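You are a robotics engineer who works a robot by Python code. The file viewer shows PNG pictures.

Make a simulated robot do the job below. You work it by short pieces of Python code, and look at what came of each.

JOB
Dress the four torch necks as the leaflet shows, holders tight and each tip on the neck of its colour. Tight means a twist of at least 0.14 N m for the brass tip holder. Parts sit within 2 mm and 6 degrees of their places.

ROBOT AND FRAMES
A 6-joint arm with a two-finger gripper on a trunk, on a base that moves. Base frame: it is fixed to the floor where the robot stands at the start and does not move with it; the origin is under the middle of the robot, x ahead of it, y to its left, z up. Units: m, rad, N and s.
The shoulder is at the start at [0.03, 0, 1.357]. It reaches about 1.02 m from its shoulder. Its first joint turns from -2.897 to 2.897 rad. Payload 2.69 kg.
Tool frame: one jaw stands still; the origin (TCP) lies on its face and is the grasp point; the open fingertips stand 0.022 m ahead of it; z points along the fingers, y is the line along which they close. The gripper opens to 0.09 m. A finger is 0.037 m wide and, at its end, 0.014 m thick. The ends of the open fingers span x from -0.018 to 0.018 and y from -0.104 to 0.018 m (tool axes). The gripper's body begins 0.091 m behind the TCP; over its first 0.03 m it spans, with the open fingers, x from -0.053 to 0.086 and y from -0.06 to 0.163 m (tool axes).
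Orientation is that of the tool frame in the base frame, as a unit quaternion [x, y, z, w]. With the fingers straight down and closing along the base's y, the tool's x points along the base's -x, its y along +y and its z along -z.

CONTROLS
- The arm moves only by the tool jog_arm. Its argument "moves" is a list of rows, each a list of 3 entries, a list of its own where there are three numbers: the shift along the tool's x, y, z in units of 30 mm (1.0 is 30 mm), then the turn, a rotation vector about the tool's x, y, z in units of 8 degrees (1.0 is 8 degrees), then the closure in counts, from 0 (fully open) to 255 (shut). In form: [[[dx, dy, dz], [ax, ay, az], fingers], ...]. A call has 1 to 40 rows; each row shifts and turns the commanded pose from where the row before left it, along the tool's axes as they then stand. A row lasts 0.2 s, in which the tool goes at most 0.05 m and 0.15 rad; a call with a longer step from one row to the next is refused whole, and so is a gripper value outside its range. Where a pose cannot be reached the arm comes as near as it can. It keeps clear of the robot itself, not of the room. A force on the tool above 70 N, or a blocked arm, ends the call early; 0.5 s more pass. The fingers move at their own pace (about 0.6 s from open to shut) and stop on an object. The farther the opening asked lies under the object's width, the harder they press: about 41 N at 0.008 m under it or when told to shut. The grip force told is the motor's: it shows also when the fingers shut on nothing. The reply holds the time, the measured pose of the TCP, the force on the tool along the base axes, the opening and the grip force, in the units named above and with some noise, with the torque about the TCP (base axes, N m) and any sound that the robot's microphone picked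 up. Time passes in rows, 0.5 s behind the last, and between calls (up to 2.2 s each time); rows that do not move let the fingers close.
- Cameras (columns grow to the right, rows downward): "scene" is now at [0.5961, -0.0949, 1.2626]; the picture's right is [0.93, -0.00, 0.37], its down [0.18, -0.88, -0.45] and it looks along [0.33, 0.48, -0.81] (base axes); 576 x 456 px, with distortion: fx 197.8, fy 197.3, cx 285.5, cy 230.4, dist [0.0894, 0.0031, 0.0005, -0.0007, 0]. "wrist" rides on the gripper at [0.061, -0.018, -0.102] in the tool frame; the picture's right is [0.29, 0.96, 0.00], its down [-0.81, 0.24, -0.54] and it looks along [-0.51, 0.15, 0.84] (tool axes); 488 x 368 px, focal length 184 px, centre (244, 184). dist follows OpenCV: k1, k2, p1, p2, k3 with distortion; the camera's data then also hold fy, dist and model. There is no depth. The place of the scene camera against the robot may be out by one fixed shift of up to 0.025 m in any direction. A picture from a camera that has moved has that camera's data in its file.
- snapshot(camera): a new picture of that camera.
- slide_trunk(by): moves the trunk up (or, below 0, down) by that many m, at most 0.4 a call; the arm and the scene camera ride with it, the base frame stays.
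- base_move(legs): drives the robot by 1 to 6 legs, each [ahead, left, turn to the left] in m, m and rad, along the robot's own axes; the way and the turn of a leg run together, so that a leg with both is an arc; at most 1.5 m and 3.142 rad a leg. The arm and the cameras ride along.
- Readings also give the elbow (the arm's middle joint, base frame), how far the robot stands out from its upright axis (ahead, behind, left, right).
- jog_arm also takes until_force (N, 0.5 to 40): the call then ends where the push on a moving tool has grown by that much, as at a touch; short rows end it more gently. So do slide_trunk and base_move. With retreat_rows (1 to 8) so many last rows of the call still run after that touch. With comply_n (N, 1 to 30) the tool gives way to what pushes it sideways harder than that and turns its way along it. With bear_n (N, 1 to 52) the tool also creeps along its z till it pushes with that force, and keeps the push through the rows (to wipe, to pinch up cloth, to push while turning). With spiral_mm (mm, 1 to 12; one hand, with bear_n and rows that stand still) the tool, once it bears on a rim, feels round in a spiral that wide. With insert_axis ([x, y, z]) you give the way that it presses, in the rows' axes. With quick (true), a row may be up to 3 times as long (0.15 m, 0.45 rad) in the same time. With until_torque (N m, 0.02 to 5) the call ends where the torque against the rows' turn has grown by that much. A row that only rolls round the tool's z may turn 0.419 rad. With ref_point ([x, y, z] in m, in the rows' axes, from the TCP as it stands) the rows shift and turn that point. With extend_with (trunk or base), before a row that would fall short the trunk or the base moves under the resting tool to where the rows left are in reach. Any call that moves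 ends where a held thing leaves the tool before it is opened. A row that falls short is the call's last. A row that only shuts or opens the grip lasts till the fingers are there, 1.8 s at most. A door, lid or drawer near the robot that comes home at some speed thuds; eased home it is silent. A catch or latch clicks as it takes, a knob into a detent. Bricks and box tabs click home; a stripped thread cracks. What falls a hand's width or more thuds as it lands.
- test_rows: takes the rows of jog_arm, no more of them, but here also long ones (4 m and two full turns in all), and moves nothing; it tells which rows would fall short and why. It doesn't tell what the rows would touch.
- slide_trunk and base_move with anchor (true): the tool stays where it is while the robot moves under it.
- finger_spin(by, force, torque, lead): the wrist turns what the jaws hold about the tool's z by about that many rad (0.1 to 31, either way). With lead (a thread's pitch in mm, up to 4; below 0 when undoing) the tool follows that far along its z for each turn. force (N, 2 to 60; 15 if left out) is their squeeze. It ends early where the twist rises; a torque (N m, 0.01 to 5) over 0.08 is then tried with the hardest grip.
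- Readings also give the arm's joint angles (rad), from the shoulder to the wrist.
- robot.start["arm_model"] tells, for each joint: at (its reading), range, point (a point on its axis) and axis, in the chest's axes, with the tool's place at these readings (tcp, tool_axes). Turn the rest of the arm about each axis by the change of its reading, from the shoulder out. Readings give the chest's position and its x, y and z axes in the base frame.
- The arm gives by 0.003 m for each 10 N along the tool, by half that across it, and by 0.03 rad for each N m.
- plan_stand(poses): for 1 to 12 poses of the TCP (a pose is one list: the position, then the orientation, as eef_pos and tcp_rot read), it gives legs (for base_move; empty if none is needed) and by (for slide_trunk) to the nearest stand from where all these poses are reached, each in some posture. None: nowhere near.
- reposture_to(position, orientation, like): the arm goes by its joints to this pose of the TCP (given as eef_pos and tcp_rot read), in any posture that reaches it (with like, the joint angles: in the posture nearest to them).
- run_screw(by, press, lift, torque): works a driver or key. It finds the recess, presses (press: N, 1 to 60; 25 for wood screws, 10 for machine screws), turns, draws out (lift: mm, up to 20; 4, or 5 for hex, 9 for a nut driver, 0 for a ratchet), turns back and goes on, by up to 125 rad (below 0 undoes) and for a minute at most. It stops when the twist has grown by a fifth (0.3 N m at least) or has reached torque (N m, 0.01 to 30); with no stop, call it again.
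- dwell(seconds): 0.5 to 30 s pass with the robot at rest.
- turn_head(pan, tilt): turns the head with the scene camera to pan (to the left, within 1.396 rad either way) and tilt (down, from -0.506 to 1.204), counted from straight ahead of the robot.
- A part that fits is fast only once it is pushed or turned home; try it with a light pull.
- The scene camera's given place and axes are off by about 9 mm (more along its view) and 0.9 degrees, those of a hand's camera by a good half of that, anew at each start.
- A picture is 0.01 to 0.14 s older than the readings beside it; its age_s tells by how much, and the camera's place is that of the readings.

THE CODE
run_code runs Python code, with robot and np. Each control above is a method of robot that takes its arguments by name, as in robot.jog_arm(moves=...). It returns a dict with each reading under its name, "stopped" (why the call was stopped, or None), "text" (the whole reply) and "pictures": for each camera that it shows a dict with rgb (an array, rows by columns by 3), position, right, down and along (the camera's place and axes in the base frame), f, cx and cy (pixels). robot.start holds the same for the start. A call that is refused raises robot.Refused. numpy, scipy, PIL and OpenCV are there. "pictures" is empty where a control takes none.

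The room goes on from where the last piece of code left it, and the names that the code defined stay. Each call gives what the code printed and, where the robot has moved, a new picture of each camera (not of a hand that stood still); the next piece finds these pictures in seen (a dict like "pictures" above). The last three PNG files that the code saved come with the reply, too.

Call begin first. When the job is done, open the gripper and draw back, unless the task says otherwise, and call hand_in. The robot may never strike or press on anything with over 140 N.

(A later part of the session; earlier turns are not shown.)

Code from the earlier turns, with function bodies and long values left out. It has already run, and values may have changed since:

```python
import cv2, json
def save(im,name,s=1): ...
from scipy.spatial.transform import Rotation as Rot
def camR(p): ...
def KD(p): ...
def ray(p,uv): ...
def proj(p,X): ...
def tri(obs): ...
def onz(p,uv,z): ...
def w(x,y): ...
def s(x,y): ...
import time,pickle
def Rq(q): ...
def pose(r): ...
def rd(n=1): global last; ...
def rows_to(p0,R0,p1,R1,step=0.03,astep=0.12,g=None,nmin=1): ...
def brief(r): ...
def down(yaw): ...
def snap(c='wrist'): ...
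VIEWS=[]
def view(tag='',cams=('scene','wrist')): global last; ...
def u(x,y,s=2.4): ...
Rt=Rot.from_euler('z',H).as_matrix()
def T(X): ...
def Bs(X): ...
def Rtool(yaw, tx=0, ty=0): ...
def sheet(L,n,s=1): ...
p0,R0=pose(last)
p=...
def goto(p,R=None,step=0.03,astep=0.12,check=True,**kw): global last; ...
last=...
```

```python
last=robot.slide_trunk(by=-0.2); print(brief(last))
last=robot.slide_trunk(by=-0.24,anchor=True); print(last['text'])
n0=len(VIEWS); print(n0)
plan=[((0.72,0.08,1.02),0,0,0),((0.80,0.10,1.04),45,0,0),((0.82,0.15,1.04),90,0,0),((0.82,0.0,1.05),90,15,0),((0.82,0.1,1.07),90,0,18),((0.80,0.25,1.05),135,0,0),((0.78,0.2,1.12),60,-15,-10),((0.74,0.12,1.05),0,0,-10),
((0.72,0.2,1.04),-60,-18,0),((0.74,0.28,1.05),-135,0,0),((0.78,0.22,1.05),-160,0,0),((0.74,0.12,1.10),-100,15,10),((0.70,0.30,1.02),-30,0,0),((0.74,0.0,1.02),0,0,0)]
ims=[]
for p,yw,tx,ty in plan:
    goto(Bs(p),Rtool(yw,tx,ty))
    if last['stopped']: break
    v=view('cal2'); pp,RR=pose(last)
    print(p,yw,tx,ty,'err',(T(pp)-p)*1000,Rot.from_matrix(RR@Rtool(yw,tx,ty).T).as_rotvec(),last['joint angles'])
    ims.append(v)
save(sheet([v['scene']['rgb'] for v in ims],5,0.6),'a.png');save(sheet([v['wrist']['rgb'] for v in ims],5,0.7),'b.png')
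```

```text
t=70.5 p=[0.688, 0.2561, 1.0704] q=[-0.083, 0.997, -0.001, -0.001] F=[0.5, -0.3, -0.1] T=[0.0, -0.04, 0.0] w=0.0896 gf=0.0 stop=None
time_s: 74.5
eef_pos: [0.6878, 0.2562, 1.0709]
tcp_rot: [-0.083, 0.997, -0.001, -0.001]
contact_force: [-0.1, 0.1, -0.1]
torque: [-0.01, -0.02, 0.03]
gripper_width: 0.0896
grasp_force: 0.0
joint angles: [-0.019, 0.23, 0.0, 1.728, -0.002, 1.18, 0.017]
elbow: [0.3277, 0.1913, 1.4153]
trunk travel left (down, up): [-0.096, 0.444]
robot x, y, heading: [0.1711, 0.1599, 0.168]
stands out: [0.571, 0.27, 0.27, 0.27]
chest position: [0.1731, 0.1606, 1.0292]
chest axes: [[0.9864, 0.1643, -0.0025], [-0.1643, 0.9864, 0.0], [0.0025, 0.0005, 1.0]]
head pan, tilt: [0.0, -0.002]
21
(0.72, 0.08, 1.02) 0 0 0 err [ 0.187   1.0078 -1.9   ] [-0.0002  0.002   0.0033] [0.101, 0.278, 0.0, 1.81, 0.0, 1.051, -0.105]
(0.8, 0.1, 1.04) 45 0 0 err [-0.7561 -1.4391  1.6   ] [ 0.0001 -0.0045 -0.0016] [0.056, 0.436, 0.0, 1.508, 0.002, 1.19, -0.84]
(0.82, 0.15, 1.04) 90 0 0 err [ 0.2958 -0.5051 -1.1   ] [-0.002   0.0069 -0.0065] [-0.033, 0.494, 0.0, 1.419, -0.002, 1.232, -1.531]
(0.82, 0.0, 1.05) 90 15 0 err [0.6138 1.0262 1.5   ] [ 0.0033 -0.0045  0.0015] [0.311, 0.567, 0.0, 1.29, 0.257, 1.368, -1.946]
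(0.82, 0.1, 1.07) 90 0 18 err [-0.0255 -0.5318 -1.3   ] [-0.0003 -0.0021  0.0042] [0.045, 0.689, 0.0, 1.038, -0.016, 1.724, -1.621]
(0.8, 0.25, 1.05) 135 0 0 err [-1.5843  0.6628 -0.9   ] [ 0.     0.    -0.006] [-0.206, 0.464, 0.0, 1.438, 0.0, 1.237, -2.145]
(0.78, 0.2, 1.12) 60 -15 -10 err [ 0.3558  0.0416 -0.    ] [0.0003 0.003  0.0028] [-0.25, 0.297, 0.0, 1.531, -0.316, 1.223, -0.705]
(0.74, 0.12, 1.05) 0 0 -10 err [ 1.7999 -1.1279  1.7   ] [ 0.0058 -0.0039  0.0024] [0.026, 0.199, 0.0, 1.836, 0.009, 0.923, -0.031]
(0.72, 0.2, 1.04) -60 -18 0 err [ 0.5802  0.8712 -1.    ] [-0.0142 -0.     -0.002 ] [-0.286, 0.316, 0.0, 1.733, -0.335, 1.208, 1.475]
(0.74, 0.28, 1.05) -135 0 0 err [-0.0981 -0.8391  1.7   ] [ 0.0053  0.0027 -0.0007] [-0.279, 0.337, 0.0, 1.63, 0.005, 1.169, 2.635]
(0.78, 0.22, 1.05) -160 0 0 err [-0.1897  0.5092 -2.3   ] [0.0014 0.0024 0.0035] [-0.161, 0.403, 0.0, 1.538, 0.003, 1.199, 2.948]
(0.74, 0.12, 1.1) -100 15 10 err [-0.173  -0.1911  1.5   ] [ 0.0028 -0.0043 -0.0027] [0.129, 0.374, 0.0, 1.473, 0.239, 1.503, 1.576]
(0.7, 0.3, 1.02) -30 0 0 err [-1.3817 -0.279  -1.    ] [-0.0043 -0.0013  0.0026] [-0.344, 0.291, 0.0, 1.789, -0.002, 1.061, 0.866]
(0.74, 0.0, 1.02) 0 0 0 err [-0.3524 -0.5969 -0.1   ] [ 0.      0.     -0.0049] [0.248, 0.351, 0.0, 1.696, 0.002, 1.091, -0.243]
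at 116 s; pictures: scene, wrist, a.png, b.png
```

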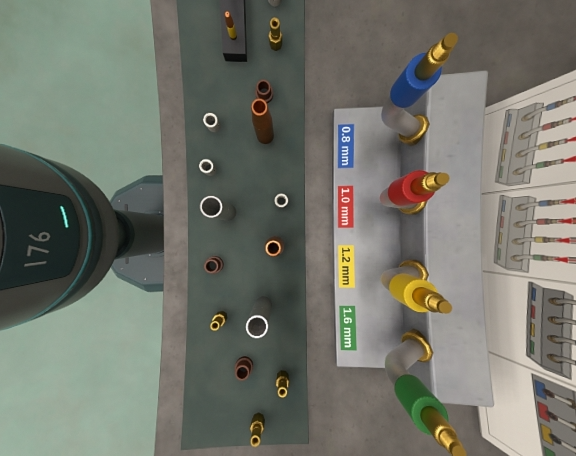

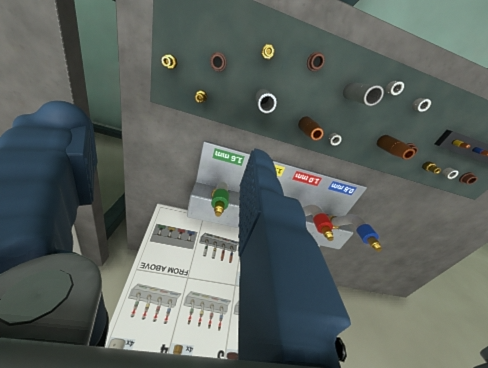

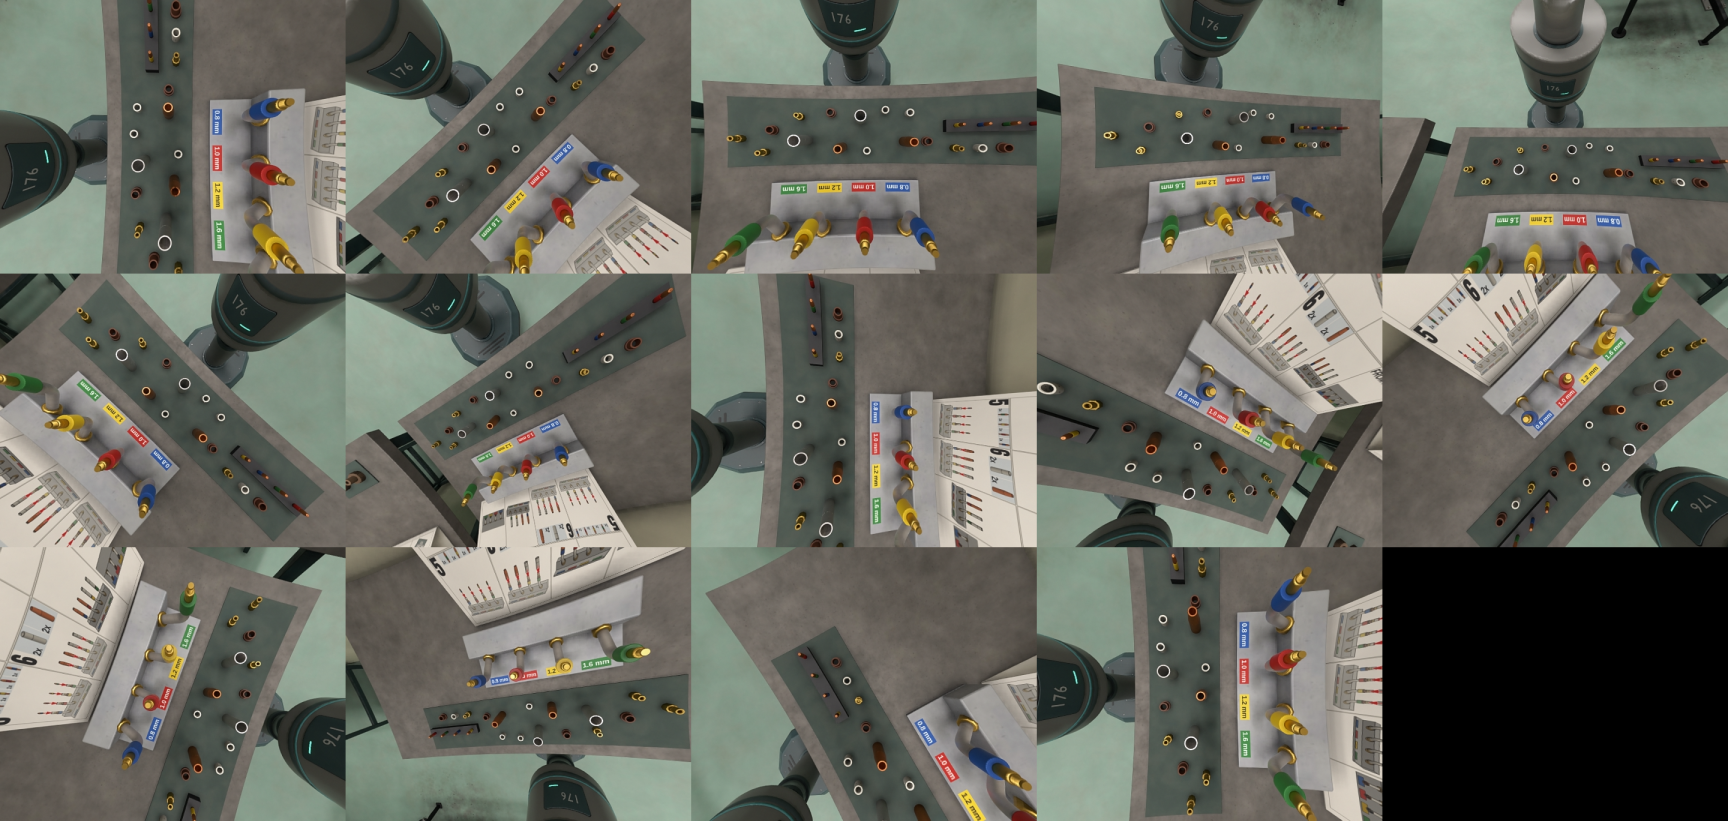

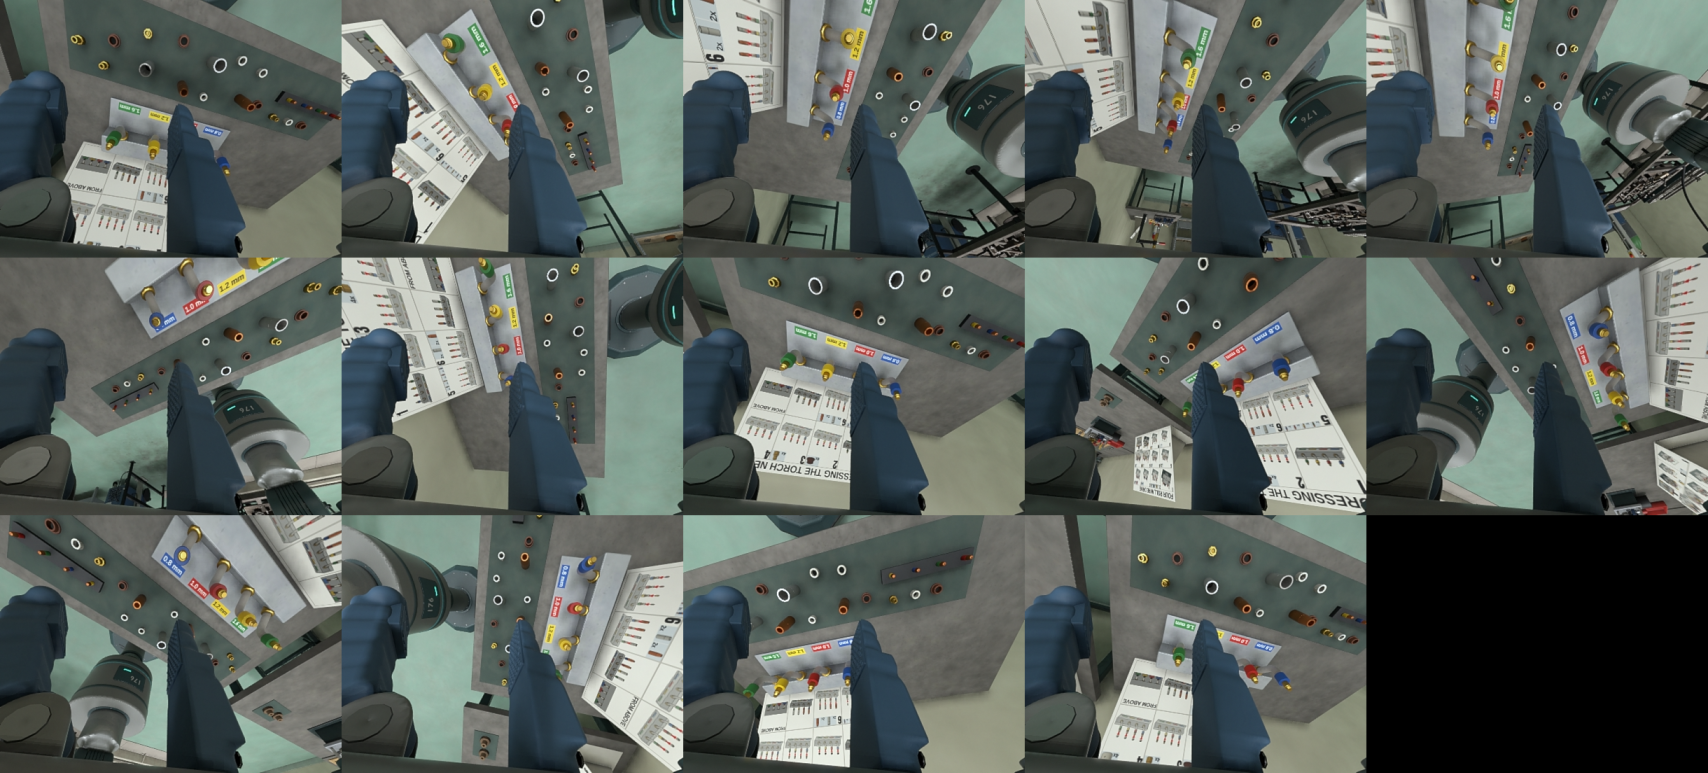

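```python
from scipy.optimize import least_squares
from scipy.sparse import lil_matrix
import os
print(os.cpu_count())
# nominal mounts
WR=np.array([[0.29,0.96,0],[-0.81,0.24,-0.54],[-0.51,0.15,0.84]]).T
for v in VIEWS[::4]:
    p,R=pose(v['r'])
    print(R.T@(v['wrist']['position']-p),R.T@(v['scene']['position']-p),Rot.from_matrix(R.T@camR(v['wrist'])).as_rotvec(),Rot.from_matrix(camR(v['wrist']).T@camR(v['scene'])).as_rotvec(), camR(v['wrist']).T@(v['scene']['position']-v['wrist']['position']))
# finger mask for wrist (open)
st=np.array([v['wrist']['rgb'] for v in VIEWS[2:]]).astype(float)
sd=st.std(0).mean(2)
maskW=np.ones((368,488),np.uint8)
cv2.fillPoly(maskW,[np.array([(0,118),(40,95),(75,95),(100,125),(100,200),(85,240),(110,270),(115,330),(232,335),(232,195),(248,143),(268,145),(285,185),(312,200),(357,320),(355,350),(488,355),(488,368),(0,368)])],0)
save(np.hstack([np.clip(sd*4,0,255),maskW*np.clip(sd*4,0,255)]).astype(np.uint8),'a.png')
t0=time.time()
sift=cv2.SIFT_create(contrastThreshold=0.02)
IM=[]
for i,v in enumerate(VIEWS):
    if i<2 or i in (9,15,16,17,18): continue
    for c in ('scene','wrist'):
        g=cv2.resize(cv2.cvtColor(v[c]['rgb'],cv2.COLOR_RGB2GRAY),None,fx=2,fy=2,interpolation=cv2.INTER_CUBIC)
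        m=cv2.resize(maskW,None,fx=2,fy=2,interpolation=0) if c=='wrist' else None
        kp,d=sift.detectAndCompute(g,m)
        uv=(np.array([k.pt for k in kp])-0.25+.5)/2-.5
        d=np.sqrt(d/d.sum(1,keepdims=True))
        K,D=KD(v[c]); xn=cv2.undistortPointsIter(uv.reshape(-1,1,2),K,D,None,None,(3,50,1e-9))[:,0]
        IM.append(dict(i=i,c=c,uv=uv,d=d,xn=xn,P=v[c]))
print(len(IM),np.mean([len(x['uv']) for x in IM]),time.time()-t0)
```

```text
2
[ 0.0605 -0.0181 -0.1022] [ 0.0003  0.1156 -0.0364] [-0.4863 -0.362   1.2411] [ 0.3925 -0.5233  1.8067] [0.1107 0.0459 0.1072]
[ 0.061  -0.0189 -0.1022] [-0.0007  0.115  -0.0351] [-0.4878 -0.3602  1.2437] [ 0.3914 -0.5252  1.8065] [0.1104 0.0462 0.1092]
[ 0.059  -0.0184 -0.1034] [-0.0013  0.115  -0.0353] [-0.4817 -0.3596  1.2438] [ 0.3915 -0.523   1.8071] [0.1105 0.0451 0.1087]
[ 0.06   -0.0193 -0.1023] [-0.0002  0.1149 -0.0356] [-0.4841 -0.3615  1.2421] [ 0.3917 -0.5218  1.8067] [0.1113 0.0457 0.1078]
[ 0.0596 -0.0187 -0.1029] [-0.0003  0.1148 -0.0361] [-0.4869 -0.36    1.2435] [ 0.3916 -0.5232  1.8071] [0.1106 0.0448 0.1078]
[ 0.0611 -0.0186 -0.1036] [ 0.0007  0.1145 -0.0358] [-0.4852 -0.3594  1.2406] [ 0.3906 -0.5232  1.8077] [0.1098 0.0452 0.109 ]
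[ 0.0628 -0.0187 -0.1019] [ 0.0003  0.1148 -0.0348] [-0.4858 -0.3603  1.2431] [ 0.3932 -0.5235  1.8079] [0.1098 0.0469 0.1094]
[ 0.0612 -0.019  -0.1024] [ 0.0003  0.115  -0.0349] [-0.4849 -0.3643  1.2429] [ 0.3918 -0.5245  1.8067] [0.1111 0.0455 0.1086]
[ 0.062  -0.0188 -0.1012] [ 0.0001  0.1151 -0.0341] [-0.4846 -0.3626  1.2431] [ 0.3917 -0.5243  1.8058] [0.1106 0.0466 0.1089]
56 2179.6785714285716 24.85600709915161
at 116 s; pictures: a.png
```

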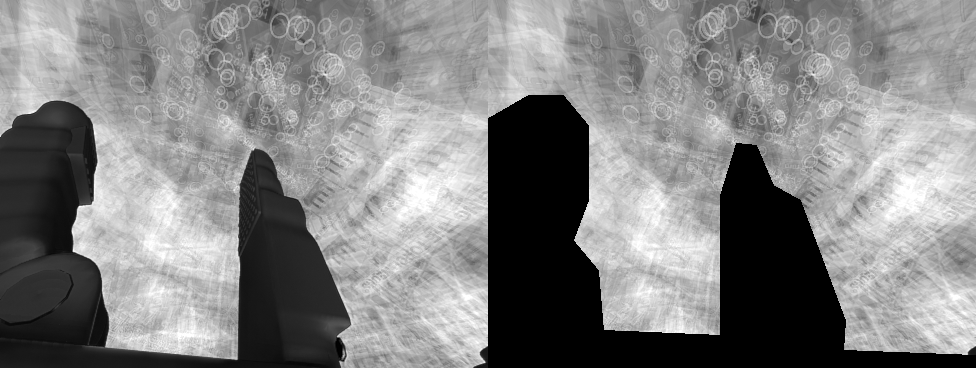

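```python
t0=time.time()
def dirs(im):
    d=np.c_[im['xn'],np.ones(len(im['xn']))]@camR(im['P']).T; return d/np.linalg.norm(d,axis=1,keepdims=True)
for im in IM: im['dir']=dirs(im); im['o']=np.array(im['P']['position'])
parent={}
def find(a):
    while parent.setdefault(a,a)!=a:
        parent[a]=parent[parent[a]]; a=parent[a]
    return a
edges=[]
for a in range(len(IM)):
    for b in range(a+1,len(IM)):
        A_,B_=IM[a],IM[b]
        S=A_['d']@B_['d'].T
        j=S.argmax(1); s1=S[np.arange(len(j)),j]; mut=S.argmax(0)[j]==np.arange(len(j))
        S[np.arange(len(j)),j]=-1; s2=S.max(1)
        ok=mut&(np.sqrt(np.maximum(2-2*s1,0))<0.72*np.sqrt(2-2*s2))
        ii=np.where(ok)[0]; jj=j[ii]
        if len(ii)<12: continue
        E,inl=cv2.findEssentialMat(A_['xn'][ii],B_['xn'][jj],np.eye(3),cv2.RANSAC,0.99,1.0/190,300)
        if inl is None: continue
        inl=inl.ravel()>0
        d1,d2=A_['dir'][ii],B_['dir'][jj]; n=np.cross(d1,d2); nn=np.linalg.norm(n,axis=1)+1e-9
        gap=np.abs(n@(B_['o']-A_['o']))/nn
        inl&=gap<0.035
        if inl.sum()<10: continue
        edges+= [(s1[x],(a,int(x)),(b,int(y))) for x,y in zip(ii[inl],jj[inl])]
print(len(edges),time.time()-t0)
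edges.sort(key=lambda e:-e[0]); members={}
for s_,x,y in edges:
    rx,ry=find(x),find(y)
    if rx==ry: continue
    mx,my=members.setdefault(rx,{x[0]:x[1]}),members.setdefault(ry,{y[0]:y[1]})
    if set(mx)&set(my): continue
    parent[rx]=ry; my.update(mx); del members[rx]
TR=[m for m in members.values() if len(m)>=4]
print(len(TR),np.mean([len(m) for m in TR]))
```

```text
96318 159.7493166923523
3603 9.288370802109354
at 116 s; pictures: none, as the robot has not moved
```

```python
import scipy.sparse as sp
from scipy.sparse.linalg import spsolve
vid=sorted(set(im['i'] for im in IM)); vix={i:k for k,i in enumerate(vid)}
MN={}
for c in ('scene','wrist'):
    ts=[];Rs=[]
    for v in VIEWS[2:]:
        p,R=pose(v['r']); ts.append(R.T@(v[c]['position']-p)); Rs.append(R.T@camR(v[c]))
    MN[c]=(np.mean(ts,0),Rot.from_matrix(Rs).mean().as_matrix()); print(c,MN[c][0],np.std(ts,0))
VP0=np.array([pose(VIEWS[i]['r'])[0] for i in vid]); VR0=np.array([pose(VIEWS[i]['r'])[1] for i in vid])
ov=[];oc=[];op=[];ox=[];X0=[]
for m in TR:
    if len(m)<5: continue
    A_=np.zeros((3,3));b_=np.zeros(3)
    for a,k in m.items():
        d=IM[a]['dir'][k];M=np.eye(3)-np.outer(d,d);A_+=M;b_+=M@IM[a]['o']
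    if np.linalg.eigvalsh(A_)[0]<0.05: continue
    X=np.linalg.solve(A_,b_)
    if not(0.7<X[2]<1.2 and np.linalg.norm(X[:2]-[0.8,0.2])<0.6): continue
    for a,k in m.items():
        ov.append(vix[IM[a]['i']]);oc.append(int(IM[a]['c']=='wrist'));op.append(len(X0));ox.append(IM[a]['xn'][k])
    X0.append(X)
ov,oc,op,ox,X0=map(np.array,(ov,oc,op,ox,X0)); print(len(X0),len(ov))
def BA(ov,oc,op,ox,X,VP0,VR0,vp=None,cp=None,sp_=0.001,sr=0.003,sched=(10,5,3,2,1,1,.6,.5,.4,.4,.4,.4),sf=1e-2,sig=0.5):
    nv=len(VP0); vp=np.zeros((nv,6)) if vp is None else vp.copy(); cp=np.zeros((2,9)) if cp is None else cp.copy(); X=X.copy()
    mt=np.array([MN['scene'][0],MN['wrist'][0]]); mR=np.array([MN['scene'][1],MN['wrist'][1]])
    def res(vp,cp,X):
        R=Rot.from_rotvec(vp[:,3:]).as_matrix()@VR0; p=VP0+vp[:,:3]
        cR=Rot.from_rotvec(cp[:,3:6]).as_matrix()@mR; ct=mt+cp[:,:3]
        Y=np.einsum('nij,ni->nj',R[ov],X[op]-p[ov])-ct[oc]
        Y=np.einsum('nij,ni->nj',cR[oc],Y)
        return (Y[:,:2]/Y[:,2:]*(1+cp[oc,6:7])+cp[oc,7:9]-ox)*190
    N=len(ov); nX=len(X); npar=nv*6+18+nX*3
    for c_ in sched:
        r=res(vp,cp,X); e=np.linalg.norm(r,axis=1); w=1/np.sqrt(1+(e/c_)**2)/sig
        rows=[];cols=[];vals=[];h=1e-6
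        def add(dr,col):
            for k in range(2): rows.append(np.arange(N)*2+k);cols.append(col);vals.append(dr[:,k]*w)
        for j in range(6):
            q=vp.copy();q[:,j]+=h;add((res(q,cp,X)-r)/h,ov*6+j)
        for j in range(9):
            q=cp.copy();q[:,j]+=h;add((res(vp,q,X)-r)/h,nv*6+oc*9+j)
        for j in range(3):
            q=X.copy();q[:,j]+=h;add((res(vp,cp,q)-r)/h,nv*6+18+op*3+j)
        J=sp.csr_matrix((np.concatenate(vals),(np.concatenate(rows),np.concatenate(cols))),shape=(2*N,npar))
        pw=np.r_[np.tile([1/sp_]*3+[1/sr]*3,nv),np.tile([1/.03]*3+[1/.03]*3+[1/sf]*3,2),np.ones(nX*3)*10]**2
        x0=np.r_[vp.ravel(),cp.ravel(),np.zeros(nX*3)]
        Hh=(J.T@J+sp.diags(pw)).tocsr(); g=J.T@(r*w[:,None]).ravel()+pw*x0
        m=nv*6+18; Hcc=Hh[:m,:m].toarray(); Hcp=Hh[:m,m:]; Hpp=Hh[m:,m:].tobsr((3,3))
        Hi=sp.bsr_matrix((np.linalg.inv(Hpp.data),Hpp.indices,Hpp.indptr),shape=Hpp.shape).tocsr()
        W_=Hcp@Hi; Sx=Hcc-(W_@Hcp.T).toarray()
        dc=-np.linalg.solve(Sx,g[:m]-W_@g[m:]); dX=-Hi@(g[m:]+Hcp.T@dc)
        vp+=dc[:nv*6].reshape(nv,6);cp+=dc[nv*6:].reshape(2,9);X+=dX.reshape(-1,3)
    e=np.linalg.norm(res(vp,cp,X),axis=1)
    print('median err',np.median(e),'frac<1',np.mean(e<1)); print('cp',cp*1000); print('sd',np.sqrt(np.diag(np.linalg.inv(Sx)))[nv*6:].reshape(2,9)*1000)
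    return vp,cp,X,e
vp,cp,X,e=BA(ov,oc,op,ox,X0,VP0,VR0)
for k,i in enumerate(vid):
    v=VIEWS[i];p,R=pose(v['r'])
    print(i,vp[k]*1000,'wcam',(v['wrist']['position']-p-R@MN['wrist'][0])*1000,'scam',(v['scene']['position']-p-R@MN['scene'][0])*1000)
```

```text
scene [-0.0001  0.115  -0.0354] [0.0006 0.0005 0.0005]
wrist [ 0.0608 -0.0186 -0.1024] [0.0009 0.0008 0.0008]
2565 29019
median err 0.8949559494339776 frac<1 0.515007408938971
cp [[  1.6668   0.4946 -18.2162  -0.38    -3.2367   9.7973  14.1168   1.1935  -1.9261]
 [  2.0058  -0.1272   9.2998  -5.5658   6.4558  50.4967  -8.205  -11.3096  -8.8932]]
sd [[0.2732 0.2733 1.1512 0.6248 0.6253 1.8062 1.0462 0.3888 0.4192]
 [0.3988 0.3894 1.2078 0.6739 0.8813 1.826  1.0797 0.5804 0.9707]]
2 [-0.8656  1.2527  0.6995 -3.1566 -7.3081  3.5373] wcam [0.1219 2.6433 0.1443] scam [0.4511 0.8826 0.4887]
3 [-1.3354 -1.0418 -0.0126  1.0227 -6.3495 -1.7774] wcam [-1.3826 -0.5062  0.0814] scam [-0.7944 -0.4929 -0.283 ]
4 [-0.5779  0.3607 -0.622   3.7608 -1.6665 -2.2812] wcam [-0.1426 -0.2683 -0.3147] scam [ 0.6034  0.1792 -0.2577]
5 [ 1.8147  1.088  -1.7552  4.5124 10.2693  2.0801] wcam [-1.0184 -0.7092  0.013 ] scam [-0.5635  0.2133  0.0878]
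6 [-0.5902 -0.2207 -0.04   -2.0143 -2.3049 -2.2996] wcam [-0.8704 -0.3463 -0.3508] scam [-0.6136 -0.7628 -0.0791]
7 [ 0.5969 -2.1359 -2.1855  5.8413  2.9767 -4.2836] wcam [ 0.52   -0.9695 -0.3357] scam [ 0.3106 -1.6626 -0.7957]
8 [ 0.3913 -1.671   0.4149  5.3223  0.7065 -1.555 ] wcam [ 0.226  -1.7386  0.9703] scam [ 0.2008 -1.2016 -0.0307]
10 [-0.6342  0.2254 -0.1995 -1.2781 -1.4574 -1.9053] wcam [ 0.2595  0.3689 -0.1467] scam [-0.6087  0.1878 -0.6066]
11 [ 0.8442 -0.2989  0.9228 -0.072  -3.0637  0.6811] wcam [0.8366 0.4718 0.6693] scam [1.0668 0.0118 0.5961]
12 [-0.6799 -0.2911  0.6257 -0.6454 -2.0716  0.1054] wcam [-1.0126 -0.313  -0.1706] scam [-0.1972 -0.0042  0.2303]
13 [ 0.7743 -0.0984  0.7251 -3.5766  2.2407  0.3561] wcam [-0.6558  0.0141  0.7198] scam [-0.3026 -0.1258  0.5636]
14 [ 0.4123  0.4685 -0.3686 -2.1382  1.4933  0.5389] wcam [-0.3449  0.215   0.0798] scam [-0.4351  0.0413 -0.1532]
19 [ 0.4124  0.7087 -0.5626 -2.9608  3.5285  2.6867] wcam [ 1.0155 -0.2863 -1.1439] scam [-0.5634  0.2154 -0.256 ]
20 [ 0.4721 -0.243   0.4083 -2.9853  2.0325  1.6203] wcam [-0.3906 -0.0344  1.2104] scam [-0.5267 -0.7995  0.4483]
21 [-0.3823  0.3418  0.1678 -4.0249 -2.1699 -0.2793] wcam [-0.9917 -1.3042  0.5617] scam [-0.6072 -0.8332  0.1067]
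22 [-0.3213  0.4377 -0.6974  0.5574  1.163  -2.099 ] wcam [-0.3348 -0.06   -0.9257] scam [-0.6164  0.0863 -0.4595]
23 [ 0.0736  0.21    0.3247 -0.4426  0.4628 -1.9597] wcam [-1.6682 -0.0139  0.2637] scam [-0.7396  0.3867  0.4031]
24 [-0.0115  0.011  -0.8646  0.1424  1.9949 -2.0888] wcam [ 0.4168 -1.7614 -0.9756] scam [ 0.2974 -0.1989 -0.6978]
25 [-0.0089 -0.135  -0.1807  0.4384  4.8018 -1.1024] wcam [-0.6765  0.5843  0.5028] scam [-0.472  -0.2356  0.2077]
26 [ 2.3241 -0.4766  0.671  -0.834   1.3186  0.3595] wcam [ 2.1543  0.1708 -0.6204] scam [ 1.7234 -0.368   0.8257]
27 [ 0.4122 -0.524   1.7003 -2.4835 -2.3159 -0.4305] wcam [0.7175 0.66   1.5405] scam [ 0.3225 -0.15    0.9407]
28 [-0.2139  0.1109 -0.0875 -3.5974 -2.7792 -2.1648] wcam [-0.2817 -0.5046 -0.1361] scam [-0.3402 -0.1163 -0.5082]
29 [ 0.6833  0.0443 -0.3729 -1.9052  2.2066 -0.5747] wcam [ 0.5095 -0.741  -0.1939] scam [-0.1129 -0.3749 -0.4514]
30 [-0.3889 -0.1602 -0.7919 -0.5686 -0.8244 -0.0451] wcam [-0.334  -0.1062 -1.9846] scam [-0.6839  0.1172 -0.9592]
31 [ 0.1153 -0.3435  0.8608  0.5984 -0.2607 -0.8959] wcam [-0.1728 -0.6902  0.6209] scam [-0.0138 -0.132   0.5069]
32 [-0.9768  1.827   0.4771 -4.4285 -0.0221 -0.3333] wcam [-0.3723  1.4347 -0.8915] scam [-0.1871  0.4919 -1.2174]
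33 [-2.3199 -0.5132  1.2949 -0.962  -5.6918 11.9508] wcam [ 0.6844 -0.0925 -0.1233] scam [ 0.259  -0.3383  0.138 ]
34 [-0.0057  1.0677 -0.4913  1.873   1.1518 -2.2728] wcam [-0.2572  0.7497  0.9796] scam [-0.2604  0.8206  0.3257]
at 116 s; pictures: none, as the robot has not moved
```

```python
print(np.median(e[oc==0]),np.median(e[oc==1]))
def sub(mask,minn=4):
    cnt=np.bincount(op[mask],minlength=len(X0)); mask=mask&(cnt[op]>=minn)
    ids,inv=np.unique(op[mask],return_inverse=True)
    return ov[mask],oc[mask],inv,ox[mask],ids
RES={}
for c in (0,1):
    a_=sub(oc==c); print(len(a_[0]))
    RES[c]=BA(*a_[:4],X0[a_[4]],VP0,VR0,sched=(10,5,3,2,1,1,.6,.5,.4,.4,.4,.4,.4,.4,.4))+(a_,)
    print(np.std(RES[c][0],0)*1000)
```

```text
0.3164187006798834 2.9643647523620924
15859
median err 0.20827970359932876 frac<1 0.806356012358913
cp [[  2.4761   0.6624 -12.5066  -0.2998  -2.9007   8.2232   0.2637  -1.3598  -1.4521]
 [  0.       0.       0.       0.       0.       0.       0.       0.       0.    ]]
sd [[ 0.2713  0.2733  1.2258  0.623   0.6244  1.8383  1.2215  0.3711  0.4104]
 [30.     30.     30.     30.     30.     30.     10.     10.     10.    ]]
[0.5228 0.4974 0.5323 1.2738 1.3736 1.1828]
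11131
median err 0.23266737471951923 frac<1 0.7869014464109244
cp [[ 0.      0.      0.      0.      0.      0.      0.      0.      0.    ]
 [-0.2995 -0.9361  0.5396 -4.0619  5.074  -3.6425 -0.618  -2.6731 -2.874 ]]
sd [[30.     30.     30.     30.     30.     30.     10.     10.     10.    ]
 [ 0.3946  0.3672  1.2887  0.6833  0.9003  1.9222  1.0665  0.4664  0.832 ]]
[0.4776 0.4522 0.5473 1.1887 1.3422 1.1851]
at 116 s; pictures: none, as the robot has not moved
```

```python
cp0=np.array([RES[0][1][0],RES[1][1][1]])
keep=np.zeros(len(ov),bool)
for c in (0,1):
    m=(oc==c); cnt=np.bincount(op[m],minlength=len(X0)); m&=cnt[op]>=4
    idx=np.where(m)[0]; keep[idx[RES[c][3]<0.8]]=True
a_=sub(keep)
Xi=X0.copy()
for c in (1,0): Xi[RES[c][4][4]]=RES[c][2]
vp,cp,X,e=BA(*a_[:4],Xi[a_[4]],VP0,VR0,vp=(RES[0][0]+RES[1][0])/2,cp=cp0,sp_=0.0007,sr=0.0015,sched=(3,2,1,1,.6,.5,.4,.4,.4,.4,.4,.4,.4))
print(np.median(e[a_[1]==0]),np.median(e[a_[1]==1]))
both=(np.bincount(a_[2][(a_[1]==0)&(e<.6)],minlength=len(X))>1)&(np.bincount(a_[2][(a_[1]==1)&(e<.6)],minlength=len(X))>1); print('shared',both.sum())
for k,i in enumerate(vid):
    v=VIEWS[i];p,R=pose(v['r'])
    print(i,vp[k]*1000,'wcam',(v['wrist']['position']-p-R@MN['wrist'][0])*1000,'scam',(v['scene']['position']-p-R@MN['scene'][0])*1000)
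XT=T(X); m=(XT[:,0]>0.81)&(XT[:,0]<0.85)&(XT[:,2]<0.83); print(np.percentile(XT[m,2],[10,25,50,75,90]),m.sum())
```

```text
median err 0.30840340255539406 frac<1 0.6891510135302572
cp [[  2.3727   0.6696 -13.819   -0.2793  -3.3301   8.74     5.2348  -0.5946  -1.8481]
 [  1.9967   0.2908  11.1784  -5.3316   6.7305  45.8451  -9.7425  -9.8516 -10.5367]]
sd [[0.2045 0.2111 0.8877 0.3387 0.3366 1.1685 0.9853 0.3778 0.4088]
 [0.3894 0.3994 0.9879 0.4488 0.7469 1.2333 1.3375 0.8202 1.1293]]
0.17168759151778412 2.6961528096747007
shared 12
2 [-0.6811  0.7165  1.1317 -0.1861 -4.6997  2.0065] wcam [0.1219 2.6433 0.1443] scam [0.4511 0.8826 0.4887]
3 [-0.7073 -0.6833 -0.0827 -0.2128 -2.741  -1.8707] wcam [-1.3826 -0.5062  0.0814] scam [-0.7944 -0.4929 -0.283 ]
4 [ 0.2895  0.1693 -0.6486  1.9106 -0.0642 -1.0344] wcam [-0.1426 -0.2683 -0.3147] scam [ 0.6034  0.1792 -0.2577]
5 [ 0.344   1.1605 -0.5994  1.8789  2.237   1.0463] wcam [-1.0184 -0.7092  0.013 ] scam [-0.5635  0.2133  0.0878]
6 [-0.2608 -0.5073 -0.1082 -1.5716 -1.8665 -1.7624] wcam [-0.8704 -0.3463 -0.3508] scam [-0.6136 -0.7628 -0.0791]
7 [ 0.3553 -1.0817 -0.88   -0.3585  0.315  -2.5619] wcam [ 0.52   -0.9695 -0.3357] scam [ 0.3106 -1.6626 -0.7957]
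8 [ 0.1461 -1.0961  0.0274  3.3429  1.8718 -1.2023] wcam [ 0.226  -1.7386  0.9703] scam [ 0.2008 -1.2016 -0.0307]
10 [-0.5513  0.169  -0.4583 -0.5178  0.0229 -1.786 ] wcam [ 0.2595  0.3689 -0.1467] scam [-0.6087  0.1878 -0.6066]
11 [ 0.9024 -0.1948  0.6283  0.4305 -1.7429  0.9848] wcam [0.8366 0.4718 0.6693] scam [1.0668 0.0118 0.5961]
12 [-0.5196 -0.2839  0.3847  0.0967 -0.4262  0.553 ] wcam [-1.0126 -0.313  -0.1706] scam [-0.1972 -0.0042  0.2303]
13 [ 0.3493 -0.1722  0.5271 -0.8045  0.8276  0.1852] wcam [-0.6558  0.0141  0.7198] scam [-0.3026 -0.1258  0.5636]
14 [ 0.2393  0.2333 -0.3094  0.0767  1.2756  0.7778] wcam [-0.3449  0.215   0.0798] scam [-0.4351  0.0413 -0.1532]
19 [ 0.1349  0.6531 -0.621  -0.9733  3.4375  2.6166] wcam [ 1.0155 -0.2863 -1.1439] scam [-0.5634  0.2154 -0.256 ]
20 [ 0.3187 -0.3857  0.445  -1.4103  1.7051  1.6188] wcam [-0.3906 -0.0344  1.2104] scam [-0.5267 -0.7995  0.4483]
21 [-0.2465 -0.3017  0.1792 -1.9894 -2.1793  0.1772] wcam [-0.9917 -1.3042  0.5617] scam [-0.6072 -0.8332  0.1067]
22 [-0.2718  0.3077 -0.665   1.299   0.8326 -1.5629] wcam [-0.3348 -0.06   -0.9257] scam [-0.6164  0.0863 -0.4595]
23 [-0.077   0.4422  0.4558 -0.4284 -0.3053 -1.1741] wcam [-1.6682 -0.0139  0.2637] scam [-0.7396  0.3867  0.4031]
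24 [ 0.2798 -0.1389 -0.9753 -1.1175  1.602  -0.8253] wcam [ 0.4168 -1.7614 -0.9756] scam [ 0.2974 -0.1989 -0.6978]
25 [-0.257   0.1002  0.0722 -0.1924  1.6358  0.1279] wcam [-0.6765  0.5843  0.5028] scam [-0.472  -0.2356  0.2077]
26 [ 1.9615 -0.3341  0.6456 -0.6256  0.608   0.9348] wcam [ 2.1543  0.1708 -0.6204] scam [ 1.7234 -0.368   0.8257]
27 [ 0.4201 -0.3106  1.2117 -2.0379 -1.4301 -0.5046] wcam [0.7175 0.66   1.5405] scam [ 0.3225 -0.15    0.9407]
28 [-0.1069 -0.2227 -0.1667 -2.6478 -1.3026 -1.7187] wcam [-0.2817 -0.5046 -0.1361] scam [-0.3402 -0.1163 -0.5082]
29 [ 0.3006 -0.0373 -0.5806  0.6502  0.9956 -0.3663] wcam [ 0.5095 -0.741  -0.1939] scam [-0.1129 -0.3749 -0.4514]
30 [-0.482  -0.2749 -0.9571  0.1339 -0.6059 -0.0782] wcam [-0.334  -0.1062 -1.9846] scam [-0.6839  0.1172 -0.9592]
31 [-0.0366 -0.1244  0.5852  0.5257 -0.3702 -0.2924] wcam [-0.1728 -0.6902  0.6209] scam [-0.0138 -0.132   0.5069]
32 [-0.3199  0.6364 -0.7454 -0.6846  1.2274  0.0649] wcam [-0.3723  1.4347 -0.8915] scam [-0.1871  0.4919 -1.2174]
33 [-1.6722  0.524   1.6969 -0.5847 -2.4951  5.9556] wcam [ 0.6844 -0.0925 -0.1233] scam [ 0.259  -0.3383  0.138 ]
34 [ 0.1506  1.0376 -0.1937  1.2525  0.4355 -1.7359] wcam [-0.2572  0.7497  0.9796] scam [-0.2604  0.8206  0.3257]
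[0.7837 0.7841 0.7844 0.7848 0.7876] 496
at 116 s; pictures: none, as the robot has not moved
```

```python
def good(c):
    vp_,cp_,X_,e_,a_=RES[c]
    n=np.bincount(a_[2][e_<0.6],minlength=len(X_)); tot=np.bincount(a_[2],minlength=len(X_))
    return {int(i):X_[k] for k,i in enumerate(a_[4]) if n[k]>=5 and n[k]>=0.8*tot[k]}
g0,g1=good(0),good(1); sh=sorted(set(g0)&set(g1)); print(len(g0),len(g1),len(sh))
D=np.array([T(g1[i])-T(g0[i]) for i in sh]); P_=np.array([T(g0[i]) for i in sh])
print(np.percentile(D,[10,25,50,75,90],axis=0)*1000)
for k in range(0,len(sh),max(1,len(sh)//20)): print(P_[k],D[k]*1000)
print((RES[0][0]-RES[1][0])*1000)
```

```text
832 567 205
[[ 3.7416 15.9376  5.4001]
 [ 3.9716 16.1535  5.9647]
 [ 4.2036 16.3509  6.4164]
 [ 4.4181 16.5695  6.9916]
 [ 4.7269 16.881   7.5118]]
[ 1.0146 -0.0407  0.8276] [ 4.1052 16.5044  7.7796]
[0.8173 0.2475 0.7838] [ 4.4086 16.6589  5.7364]
[0.8178 0.2615 0.7837] [ 4.3074 16.2098  5.9647]
[1.0178 0.1226 0.8311] [ 3.9975 16.3298  5.9831]
[1.0202 0.243  0.8334] [ 4.4293 16.4266  6.3344]
[1.0176 0.1028 0.8305] [ 4.0386 16.4274  6.6112]
[1.018  0.184  0.8301] [ 4.2739 16.3554  6.3962]
[1.0182 0.2137 0.8278] [ 3.6868 16.3016  8.0357]
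[0.639  0.2682 0.792 ] [ 3.8742 16.4549  4.429 ]
[0.8246 0.0779 0.7839] [ 4.3398 16.0159  6.6816]
[ 1.0137 -0.0535  0.8253] [ 3.8246 17.025   7.6431]
[0.8285 0.0764 0.7838] [ 4.5369 16.2782  6.2972]
[0.8325 0.2507 0.7835] [ 3.9064 16.197   6.939 ]
[ 0.823  -0.0286  0.7841] [ 4.142  16.2141  6.1655]
[1.049  0.1525 0.885 ] [ 4.7814 16.3367  4.9058]
[1.055  0.1119 0.8953] [ 4.748  16.4201  5.9736]
[1.0547 0.1148 0.8949] [ 4.3507 16.6085  5.8227]
[0.8261 0.0546 0.7839] [ 4.1745 16.3631  6.3999]
[0.8207 0.0399 0.7839] [ 4.3529 16.117   6.6331]
[0.8248 0.1283 0.7834] [ 3.8294 17.1043  7.9511]
[0.8179 0.2615 0.7837] [ 4.2465 16.2215  5.9543]
[[-0.0603 -0.139   0.2435  0.0323 -0.0333  0.6454]
 [ 0.0512 -0.0921 -0.1079  0.3566  0.1689 -0.2905]
 [ 0.0494 -0.0126  0.0231 -0.2435  0.0353  0.1132]
 [-0.3009  0.0037 -0.0604 -0.1347 -1.1428  0.3047]
 [-0.0353  0.1696 -0.2345 -0.1333 -0.3808 -0.2688]
 [-0.1506 -0.2701 -0.3774  1.1011 -0.8586 -0.1688]
 [ 0.0339 -0.3232  0.0837  1.0339  0.5656  0.2369]
 [ 0.0016  0.0072 -0.171   0.2908 -0.1846 -0.0455]
 [ 0.0158 -0.1564  0.048   0.5231  0.262   0.2683]
 [-0.0082 -0.0446 -0.0321 -0.1266  0.2481  0.4103]
 [-0.2934  0.0207 -0.1449 -0.1009 -0.7974  0.6919]
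 [-0.0397  0.0128  0.0845 -0.1808  0.0449  0.4263]
 [ 0.06    0.0499  0.149  -0.0312  0.3533  0.1903]
 [ 0.0445  0.1512  0.1039 -0.0441  0.2237  0.002 ]
 [-0.2124  0.0547 -0.1452  0.1921 -0.9105 -0.0316]
 [ 0.0255  0.1806  0.1513 -0.6942  0.1696  0.0603]
 [ 0.117   0.4078 -0.0657 -1.3421  0.2613 -0.535 ]
 [-0.2331  0.0599  0.4232 -0.7792 -0.0892 -0.417 ]
 [ 0.0723  0.1744  0.126  -0.5405  0.2382 -0.0478]
 [ 0.6181 -0.0201 -0.0131  0.4531  1.4855 -1.0344]
 [ 0.306   0.3378  0.1356 -0.7242  0.2054 -0.4603]
 [-0.147  -0.0086  0.1276 -0.1142  0.0146  0.2863]
 [-0.1691 -0.2106 -0.101   1.075  -0.4351  0.2333]
 [ 0.167   0.0058 -0.2372 -0.1955  0.4692  0.1225]
 [ 0.4285 -0.2525 -0.1665  0.6969  1.5283 -0.6548]
 [ 0.2249 -0.1389  0.0868  0.2714  0.6199  0.3298]
 [-0.4035 -0.2678 -0.103   0.0062 -1.2025  0.6353]
 [-0.1605  0.3043  0.1508 -0.0991 -0.7355 -0.1047]]
at 116 s; pictures: none, as the robot has not moved
```

```python
def pose_s(P):
    R=camR(P)@MN['scene'][1].T; return np.array(P['position'])-R@MN['scene'][0],R
def BA2(ov,oc,op,ox,X,VP0,VR0,cp,sh,sp_=0.001,sr=0.003,sched=(3,2,1,1,.6,.5,.4,.4,.4,.4),sf=1e-2,sig=0.4):
    nv=len(VP0); vp=np.zeros((nv,6)); cp=cp.copy(); X=X.copy(); sh=sh.copy()
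    mt=np.array([MN['scene'][0],MN['wrist'][0]]); mR=np.array([MN['scene'][1],MN['wrist'][1]])
    def res(vp,cp,X,sh):
        R=Rot.from_rotvec(vp[:,3:]).as_matrix()@VR0; p=VP0+vp[:,:3]
        cR=Rot.from_rotvec(cp[:,3:6]).as_matrix()@mR; ct=mt+cp[:,:3]
        Y=np.einsum('nij,ni->nj',R[ov],X[op]-p[ov]-(oc==0)[:,None]*sh)-ct[oc]
        Y=np.einsum('nij,ni->nj',cR[oc],Y)
        return (Y[:,:2]/Y[:,2:]*(1+cp[oc,6:7])+cp[oc,7:9]-ox)*190
    N=len(ov); nX=len(X); m=nv*6+21; npar=m+nX*3
    for c_ in sched:
        r=res(vp,cp,X,sh); e=np.linalg.norm(r,axis=1); w=1/np.sqrt(1+(e/c_)**2)/sig
        rows=[];cols=[];vals=[];h=1e-6
        def add(dr,col):
            for k in range(2): rows.append(np.arange(N)*2+k);cols.append(col);vals.append(dr[:,k]*w)
        for j in range(6):
            q=vp.copy();q[:,j]+=h;add((res(q,cp,X,sh)-r)/h,ov*6+j)
        for j in range(9):
            q=cp.copy();q[:,j]+=h;add((res(vp,q,X,sh)-r)/h,nv*6+oc*9+j)
        for j in range(3):
            q=sh.copy();q[j]+=h;add((res(vp,cp,X,q)-r)/h,np.full(N,nv*6+18+j))
            q=X.copy();q[:,j]+=h;add((res(vp,cp,q,sh)-r)/h,m+op*3+j)
        J=sp.csr_matrix((np.concatenate(vals),(np.concatenate(rows),np.concatenate(cols))),shape=(2*N,npar))
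        pw=np.r_[np.tile([1/sp_]*3+[1/sr]*3,nv),np.tile([1/.03]*3+[1/.03]*3+[1/sf,100,100],2),[1/.03]*3,np.ones(nX*3)*10]**2
        x0=np.r_[vp.ravel(),cp.ravel(),sh,np.zeros(nX*3)]
        Hh=(J.T@J+sp.diags(pw)).tocsr(); g=J.T@(r*w[:,None]).ravel()+pw*x0
        Hcc=Hh[:m,:m].toarray(); Hcp=Hh[:m,m:]; Hpp=Hh[m:,m:].tobsr((3,3))
        Hi=sp.bsr_matrix((np.linalg.inv(Hpp.data),Hpp.indices,Hpp.indptr),shape=Hpp.shape).tocsr()
        W_=Hcp@Hi; Sx=Hcc-(W_@Hcp.T).toarray()
        dc=-np.linalg.solve(Sx,g[:m]-W_@g[m:]); dX=-Hi@(g[m:]+Hcp.T@dc)
        vp+=dc[:nv*6].reshape(nv,6);cp+=dc[nv*6:nv*6+18].reshape(2,9);sh+=dc[-3:];X+=dX.reshape(-1,3)
    e=np.linalg.norm(res(vp,cp,X,sh),axis=1)
    sd=np.sqrt(np.diag(np.linalg.inv(Sx)))[nv*6:]*1000
    print('median err',np.median(e[oc==0]),np.median(e[oc==1]),'frac<1',np.mean(e<1)); print('cp',cp*1000,'sh',sh*1000); print('sd',sd[:18].reshape(2,9),sd[18:]); print('view corr std',vp.std(0)*1000)
    return vp,cp,X,sh,e
sh0=Bs([0.0042,0.01635,0.0064])
Xi=X0.copy(); Xi[RES[0][4][4]]=RES[0][2]+sh0; Xi[RES[1][4][4]]=RES[1][2]
SP0=np.array([pose_s(VIEWS[i]['scene'])[0] for i in vid]); SR0=np.array([pose_s(VIEWS[i]['scene'])[1] for i in vid])
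o1=BA2(*a_[:4],Xi[a_[4]],VP0,VR0,cp0,sh0,0.0007,0.0015)
o2=BA2(*a_[:4],Xi[a_[4]],SP0,SR0,cp0,sh0,0.0007,0.0015)
print(o2[0]*1000)
```

```text
median err 0.1739511943197995 0.2032983431321852 frac<1 0.9588640531298013
cp [[  2.5772   0.8803 -12.5762  -0.2132  -3.0185   8.3395   0.4522  -1.5762  -2.0193]
 [ -0.2647  -1.1107   0.3374  -4.4849   4.9603  -3.2467   0.0371  -2.8663  -2.3776]] sh [ 1.4928 16.7675  6.3712]
sd [[0.1852 0.1896 0.8107 0.3214 0.3216 1.1101 0.6128 0.2735 0.2871]
 [0.2404 0.2352 0.8493 0.3354 0.4319 1.1129 0.5245 0.265  0.4238]] [0.0303 0.0352 0.0912]
view corr std [0.5161 0.4857 0.5509 1.2153 1.3924 1.1467]
median err 0.1739130577505411 0.20268473656301714 frac<1 0.9585666848391733
cp [[  2.5297   0.8974 -12.9486  -0.3836  -2.8631   8.553    0.5735  -1.6333  -2.0451]
 [ -0.2384  -1.1749  -0.0496  -4.6814   5.0033  -3.0188   0.1325  -2.8344  -2.2795]] sh [ 1.4953 16.7751  6.3755]
sd [[0.1853 0.1896 0.8105 0.3214 0.3216 1.1096 0.6127 0.2736 0.2871]
 [0.2404 0.2352 0.8491 0.3353 0.4319 1.1124 0.5245 0.265  0.4238]] [0.0303 0.0352 0.0913]
view corr std [0.0733 0.0744 0.0863 0.2019 0.2254 0.1562]
[[-0.0322  0.0393 -0.021  -0.2546 -0.0332  0.0228]
 [ 0.0076  0.0722 -0.0737 -0.2404 -0.0686 -0.0613]
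 [-0.023  -0.0216 -0.0602 -0.018  -0.0437  0.0649]
 [ 0.0019 -0.0851 -0.0677  0.3527 -0.0096  0.3041]
 [ 0.0224  0.0388  0.0118 -0.0137  0.0551  0.0162]
 [ 0.0006  0.1398  0.15   -0.2383  0.0829 -0.069 ]
 [ 0.099   0.0065  0.1405  0.0775  0.3379 -0.2258]
 [ 0.0092 -0.0711  0.0471  0.1891  0.251   0.1033]
 [ 0.013  -0.019   0.0404  0.014  -0.0814  0.0691]
 [-0.0317 -0.075   0.1113  0.1482  0.0334  0.0375]
 [-0.0175 -0.0713  0.0006 -0.0668 -0.0715  0.1295]
 [-0.0029 -0.0306  0.0174  0.0725 -0.0221  0.1566]
 [-0.0164 -0.009  -0.0002  0.0552  0.0236 -0.0982]
 [ 0.0148 -0.0229  0.026   0.0191 -0.0558 -0.005 ]
 [-0.1146 -0.0631 -0.1159  0.2836 -0.4722  0.004 ]
 [-0.0232  0.037   0.0141 -0.1272 -0.0581 -0.134 ]
 [ 0.1006  0.0531  0.0265 -0.1308  0.2605 -0.1531]
 [ 0.0159 -0.0387 -0.0639  0.1899  0.0833 -0.096 ]
 [ 0.2017  0.0984  0.1262 -0.4037  0.4919 -0.1518]
 [ 0.0467 -0.0343 -0.0408 -0.0786  0.0946  0.1993]
 [-0.1471 -0.0473 -0.0002  0.0625 -0.3029  0.2145]
 [-0.0274  0.1201 -0.0542 -0.3269 -0.012  -0.1409]
 [ 0.0217  0.0379  0.0496 -0.237   0.1863  0.0959]
 [-0.1247 -0.1993 -0.0392  0.3322 -0.4244  0.3421]
 [-0.0572  0.0995 -0.0442 -0.2265 -0.3042 -0.0205]
 [-0.0927  0.0558 -0.0358 -0.0529 -0.2691 -0.1509]
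 [ 0.138   0.0672  0.1255 -0.0855  0.4048 -0.2751]
 [ 0.0174 -0.0774 -0.2698  0.3274 -0.1545 -0.232 ]]
at 116 s; pictures: none, as the robot has not moved
```

```python
CP=o2[1].copy(); SH=o2[3].copy()
class Cam:
    def __init__(s,P,c,tp,tR):
        k=int(c=='wrist'); s.c=c; s.rgb=P['rgb']; s.K,s.D=KD(P); s.tp=T(tp); s.tR=Rt.T@tR
        s.R=s.tR@Rot.from_rotvec(CP[k,3:6]).as_matrix()@MN[c][1]
        s.o=s.tp+s.tR@(MN[c][0]+CP[k,:3])+(T(SH) if k==0 else 0); s.s=1+CP[k,6]; s.d=CP[k,7:9]
    def proj(s,X):
        X=np.asarray(X,float); Y=(X-s.o)@s.R; x=Y[...,:2]/np.maximum(Y[...,2:],1e-4)*s.s+s.d
        a,b=x[...,0],x[...,1]; r2=a*a+b*b; k1,k2,p1,p2,k3=s.D; f=1+k1*r2+k2*r2*r2
        return np.stack([s.K[0,0]*(a*f+2*p1*a*b+p2*(r2+2*a*a))+s.K[0,2], s.K[1,1]*(b*f+p1*(r2+2*b*b)+2*p2*a*b)+s.K[1,2]],-1)
    def ray(s,uv):
        x=cv2.undistortPointsIter(np.array([[uv]],float),s.K,s.D,None,None,(3,50,1e-9))[0,0]; x=(x-s.d)/s.s
        d=s.R@np.r_[x,1]; return d/np.linalg.norm(d)
    def onz(s,uv,z): d=s.ray(uv); return s.o+d*(z-s.o[2])/d[2]
    def samp(s,X,interp=cv2.INTER_CUBIC):
        uv=s.proj(X).astype(np.float32); return cv2.remap(s.rgb,uv[...,0],uv[...,1],interp)
    def rect(s,c,e1,e2,w,h,res):
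        a=(np.arange(int(round(w/res)))+.5)*res-w/2; b=(np.arange(int(round(h/res)))+.5)*res-h/2
        return s.samp(np.array(c)+a[None,:,None]*np.array(e1,float)+b[:,None,None]*np.array(e2,float))
def cams(v):
    tp,tR=pose_s(v['scene']); return Cam(v['scene'],'scene',tp,tR),Cam(v['wrist'],'wrist',tp,tR)
def tri2(obs):
    A=np.zeros((3,3));b=np.zeros(3)
    for c,uv in obs:
        d=c.ray(uv);M=np.eye(3)-np.outer(d,d);A+=M;b+=M@c.o
    X=np.linalg.solve(A,b); return X,[round(float(np.linalg.norm(c.proj(X)-uv)),2) for c,uv in obs]
XT=T(o2[2]); m=(XT[:,0]>1.0)&(XT[:,2]>0.8)&(XT[:,1]>-0.14)&(XT[:,1]<0.3)
Q=XT[m]
for _ in range(5):
    co=np.linalg.lstsq(np.c_[Q[:,1:],np.ones(len(Q))],Q[:,0],rcond=None)[0]; rs=np.c_[Q[:,1:],np.ones(len(Q))]@co-Q[:,0]; Q=Q[np.abs(rs)<2.5*np.median(np.abs(rs))*1.48]
print('leaflet X = ',co,Q.min(0),Q.max(0))
m=(XT[:,0]>0.81)&(XT[:,0]<0.85)&(XT[:,2]<0.83); print('labels z',np.median(XT[m,2]))
LV=[]
goto(Bs((0.85,0.06,1.08)),Rtool(0,0,-15))
for Y in (0.08,-0.10):
    goto(Bs((0.985,Y,1.02)),Rtool(0,0,-32)); LV.append(view('leaf')); print(brief(last),last['joint angles'])
e2=-np.array([co[1],0,1]);e2/=np.linalg.norm(e2)
for k,(v,Y) in enumerate(zip(LV,(0.185,-0.03))):
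    c=cams(v)[0]; z=0.93
    save(c.rect([co[0]*Y+co[1]*z+co[2],Y,z],[0,-1,0],e2,0.25,0.33,0.00025),'ab'[k]+'.png')
```

```text
leaflet X =  [0.0097 0.5777 0.5369] [ 1.0037 -0.1236  0.8061] [1.1343 0.2805 1.032 ]
labels z 0.7903595955109417
t=119.0 p=[0.9597, 0.2411, 1.0189] q=[-0.079, 0.958, 0.024, 0.275] F=[-0.02, -0.37, -0.28] T=[-0.02, 0.0, 0.02] w=0.0896 gf=0.1 stop=None [0.079, 0.634, 0.0, 1.337, 0.079, 0.611, -0.131]
t=121.5 p=[0.9868, 0.063, 1.0209] q=[-0.082, 0.958, 0.023, 0.275] F=[-0.28, 0.08, -0.04] T=[0.02, 0.01, 0.01] w=0.0896 gf=0.1 stop=None [0.349, 0.733, 0.0, 1.154, 0.272, 0.74, -0.508]
at 122 s; pictures: scene, wrist, a.png, b.png
```

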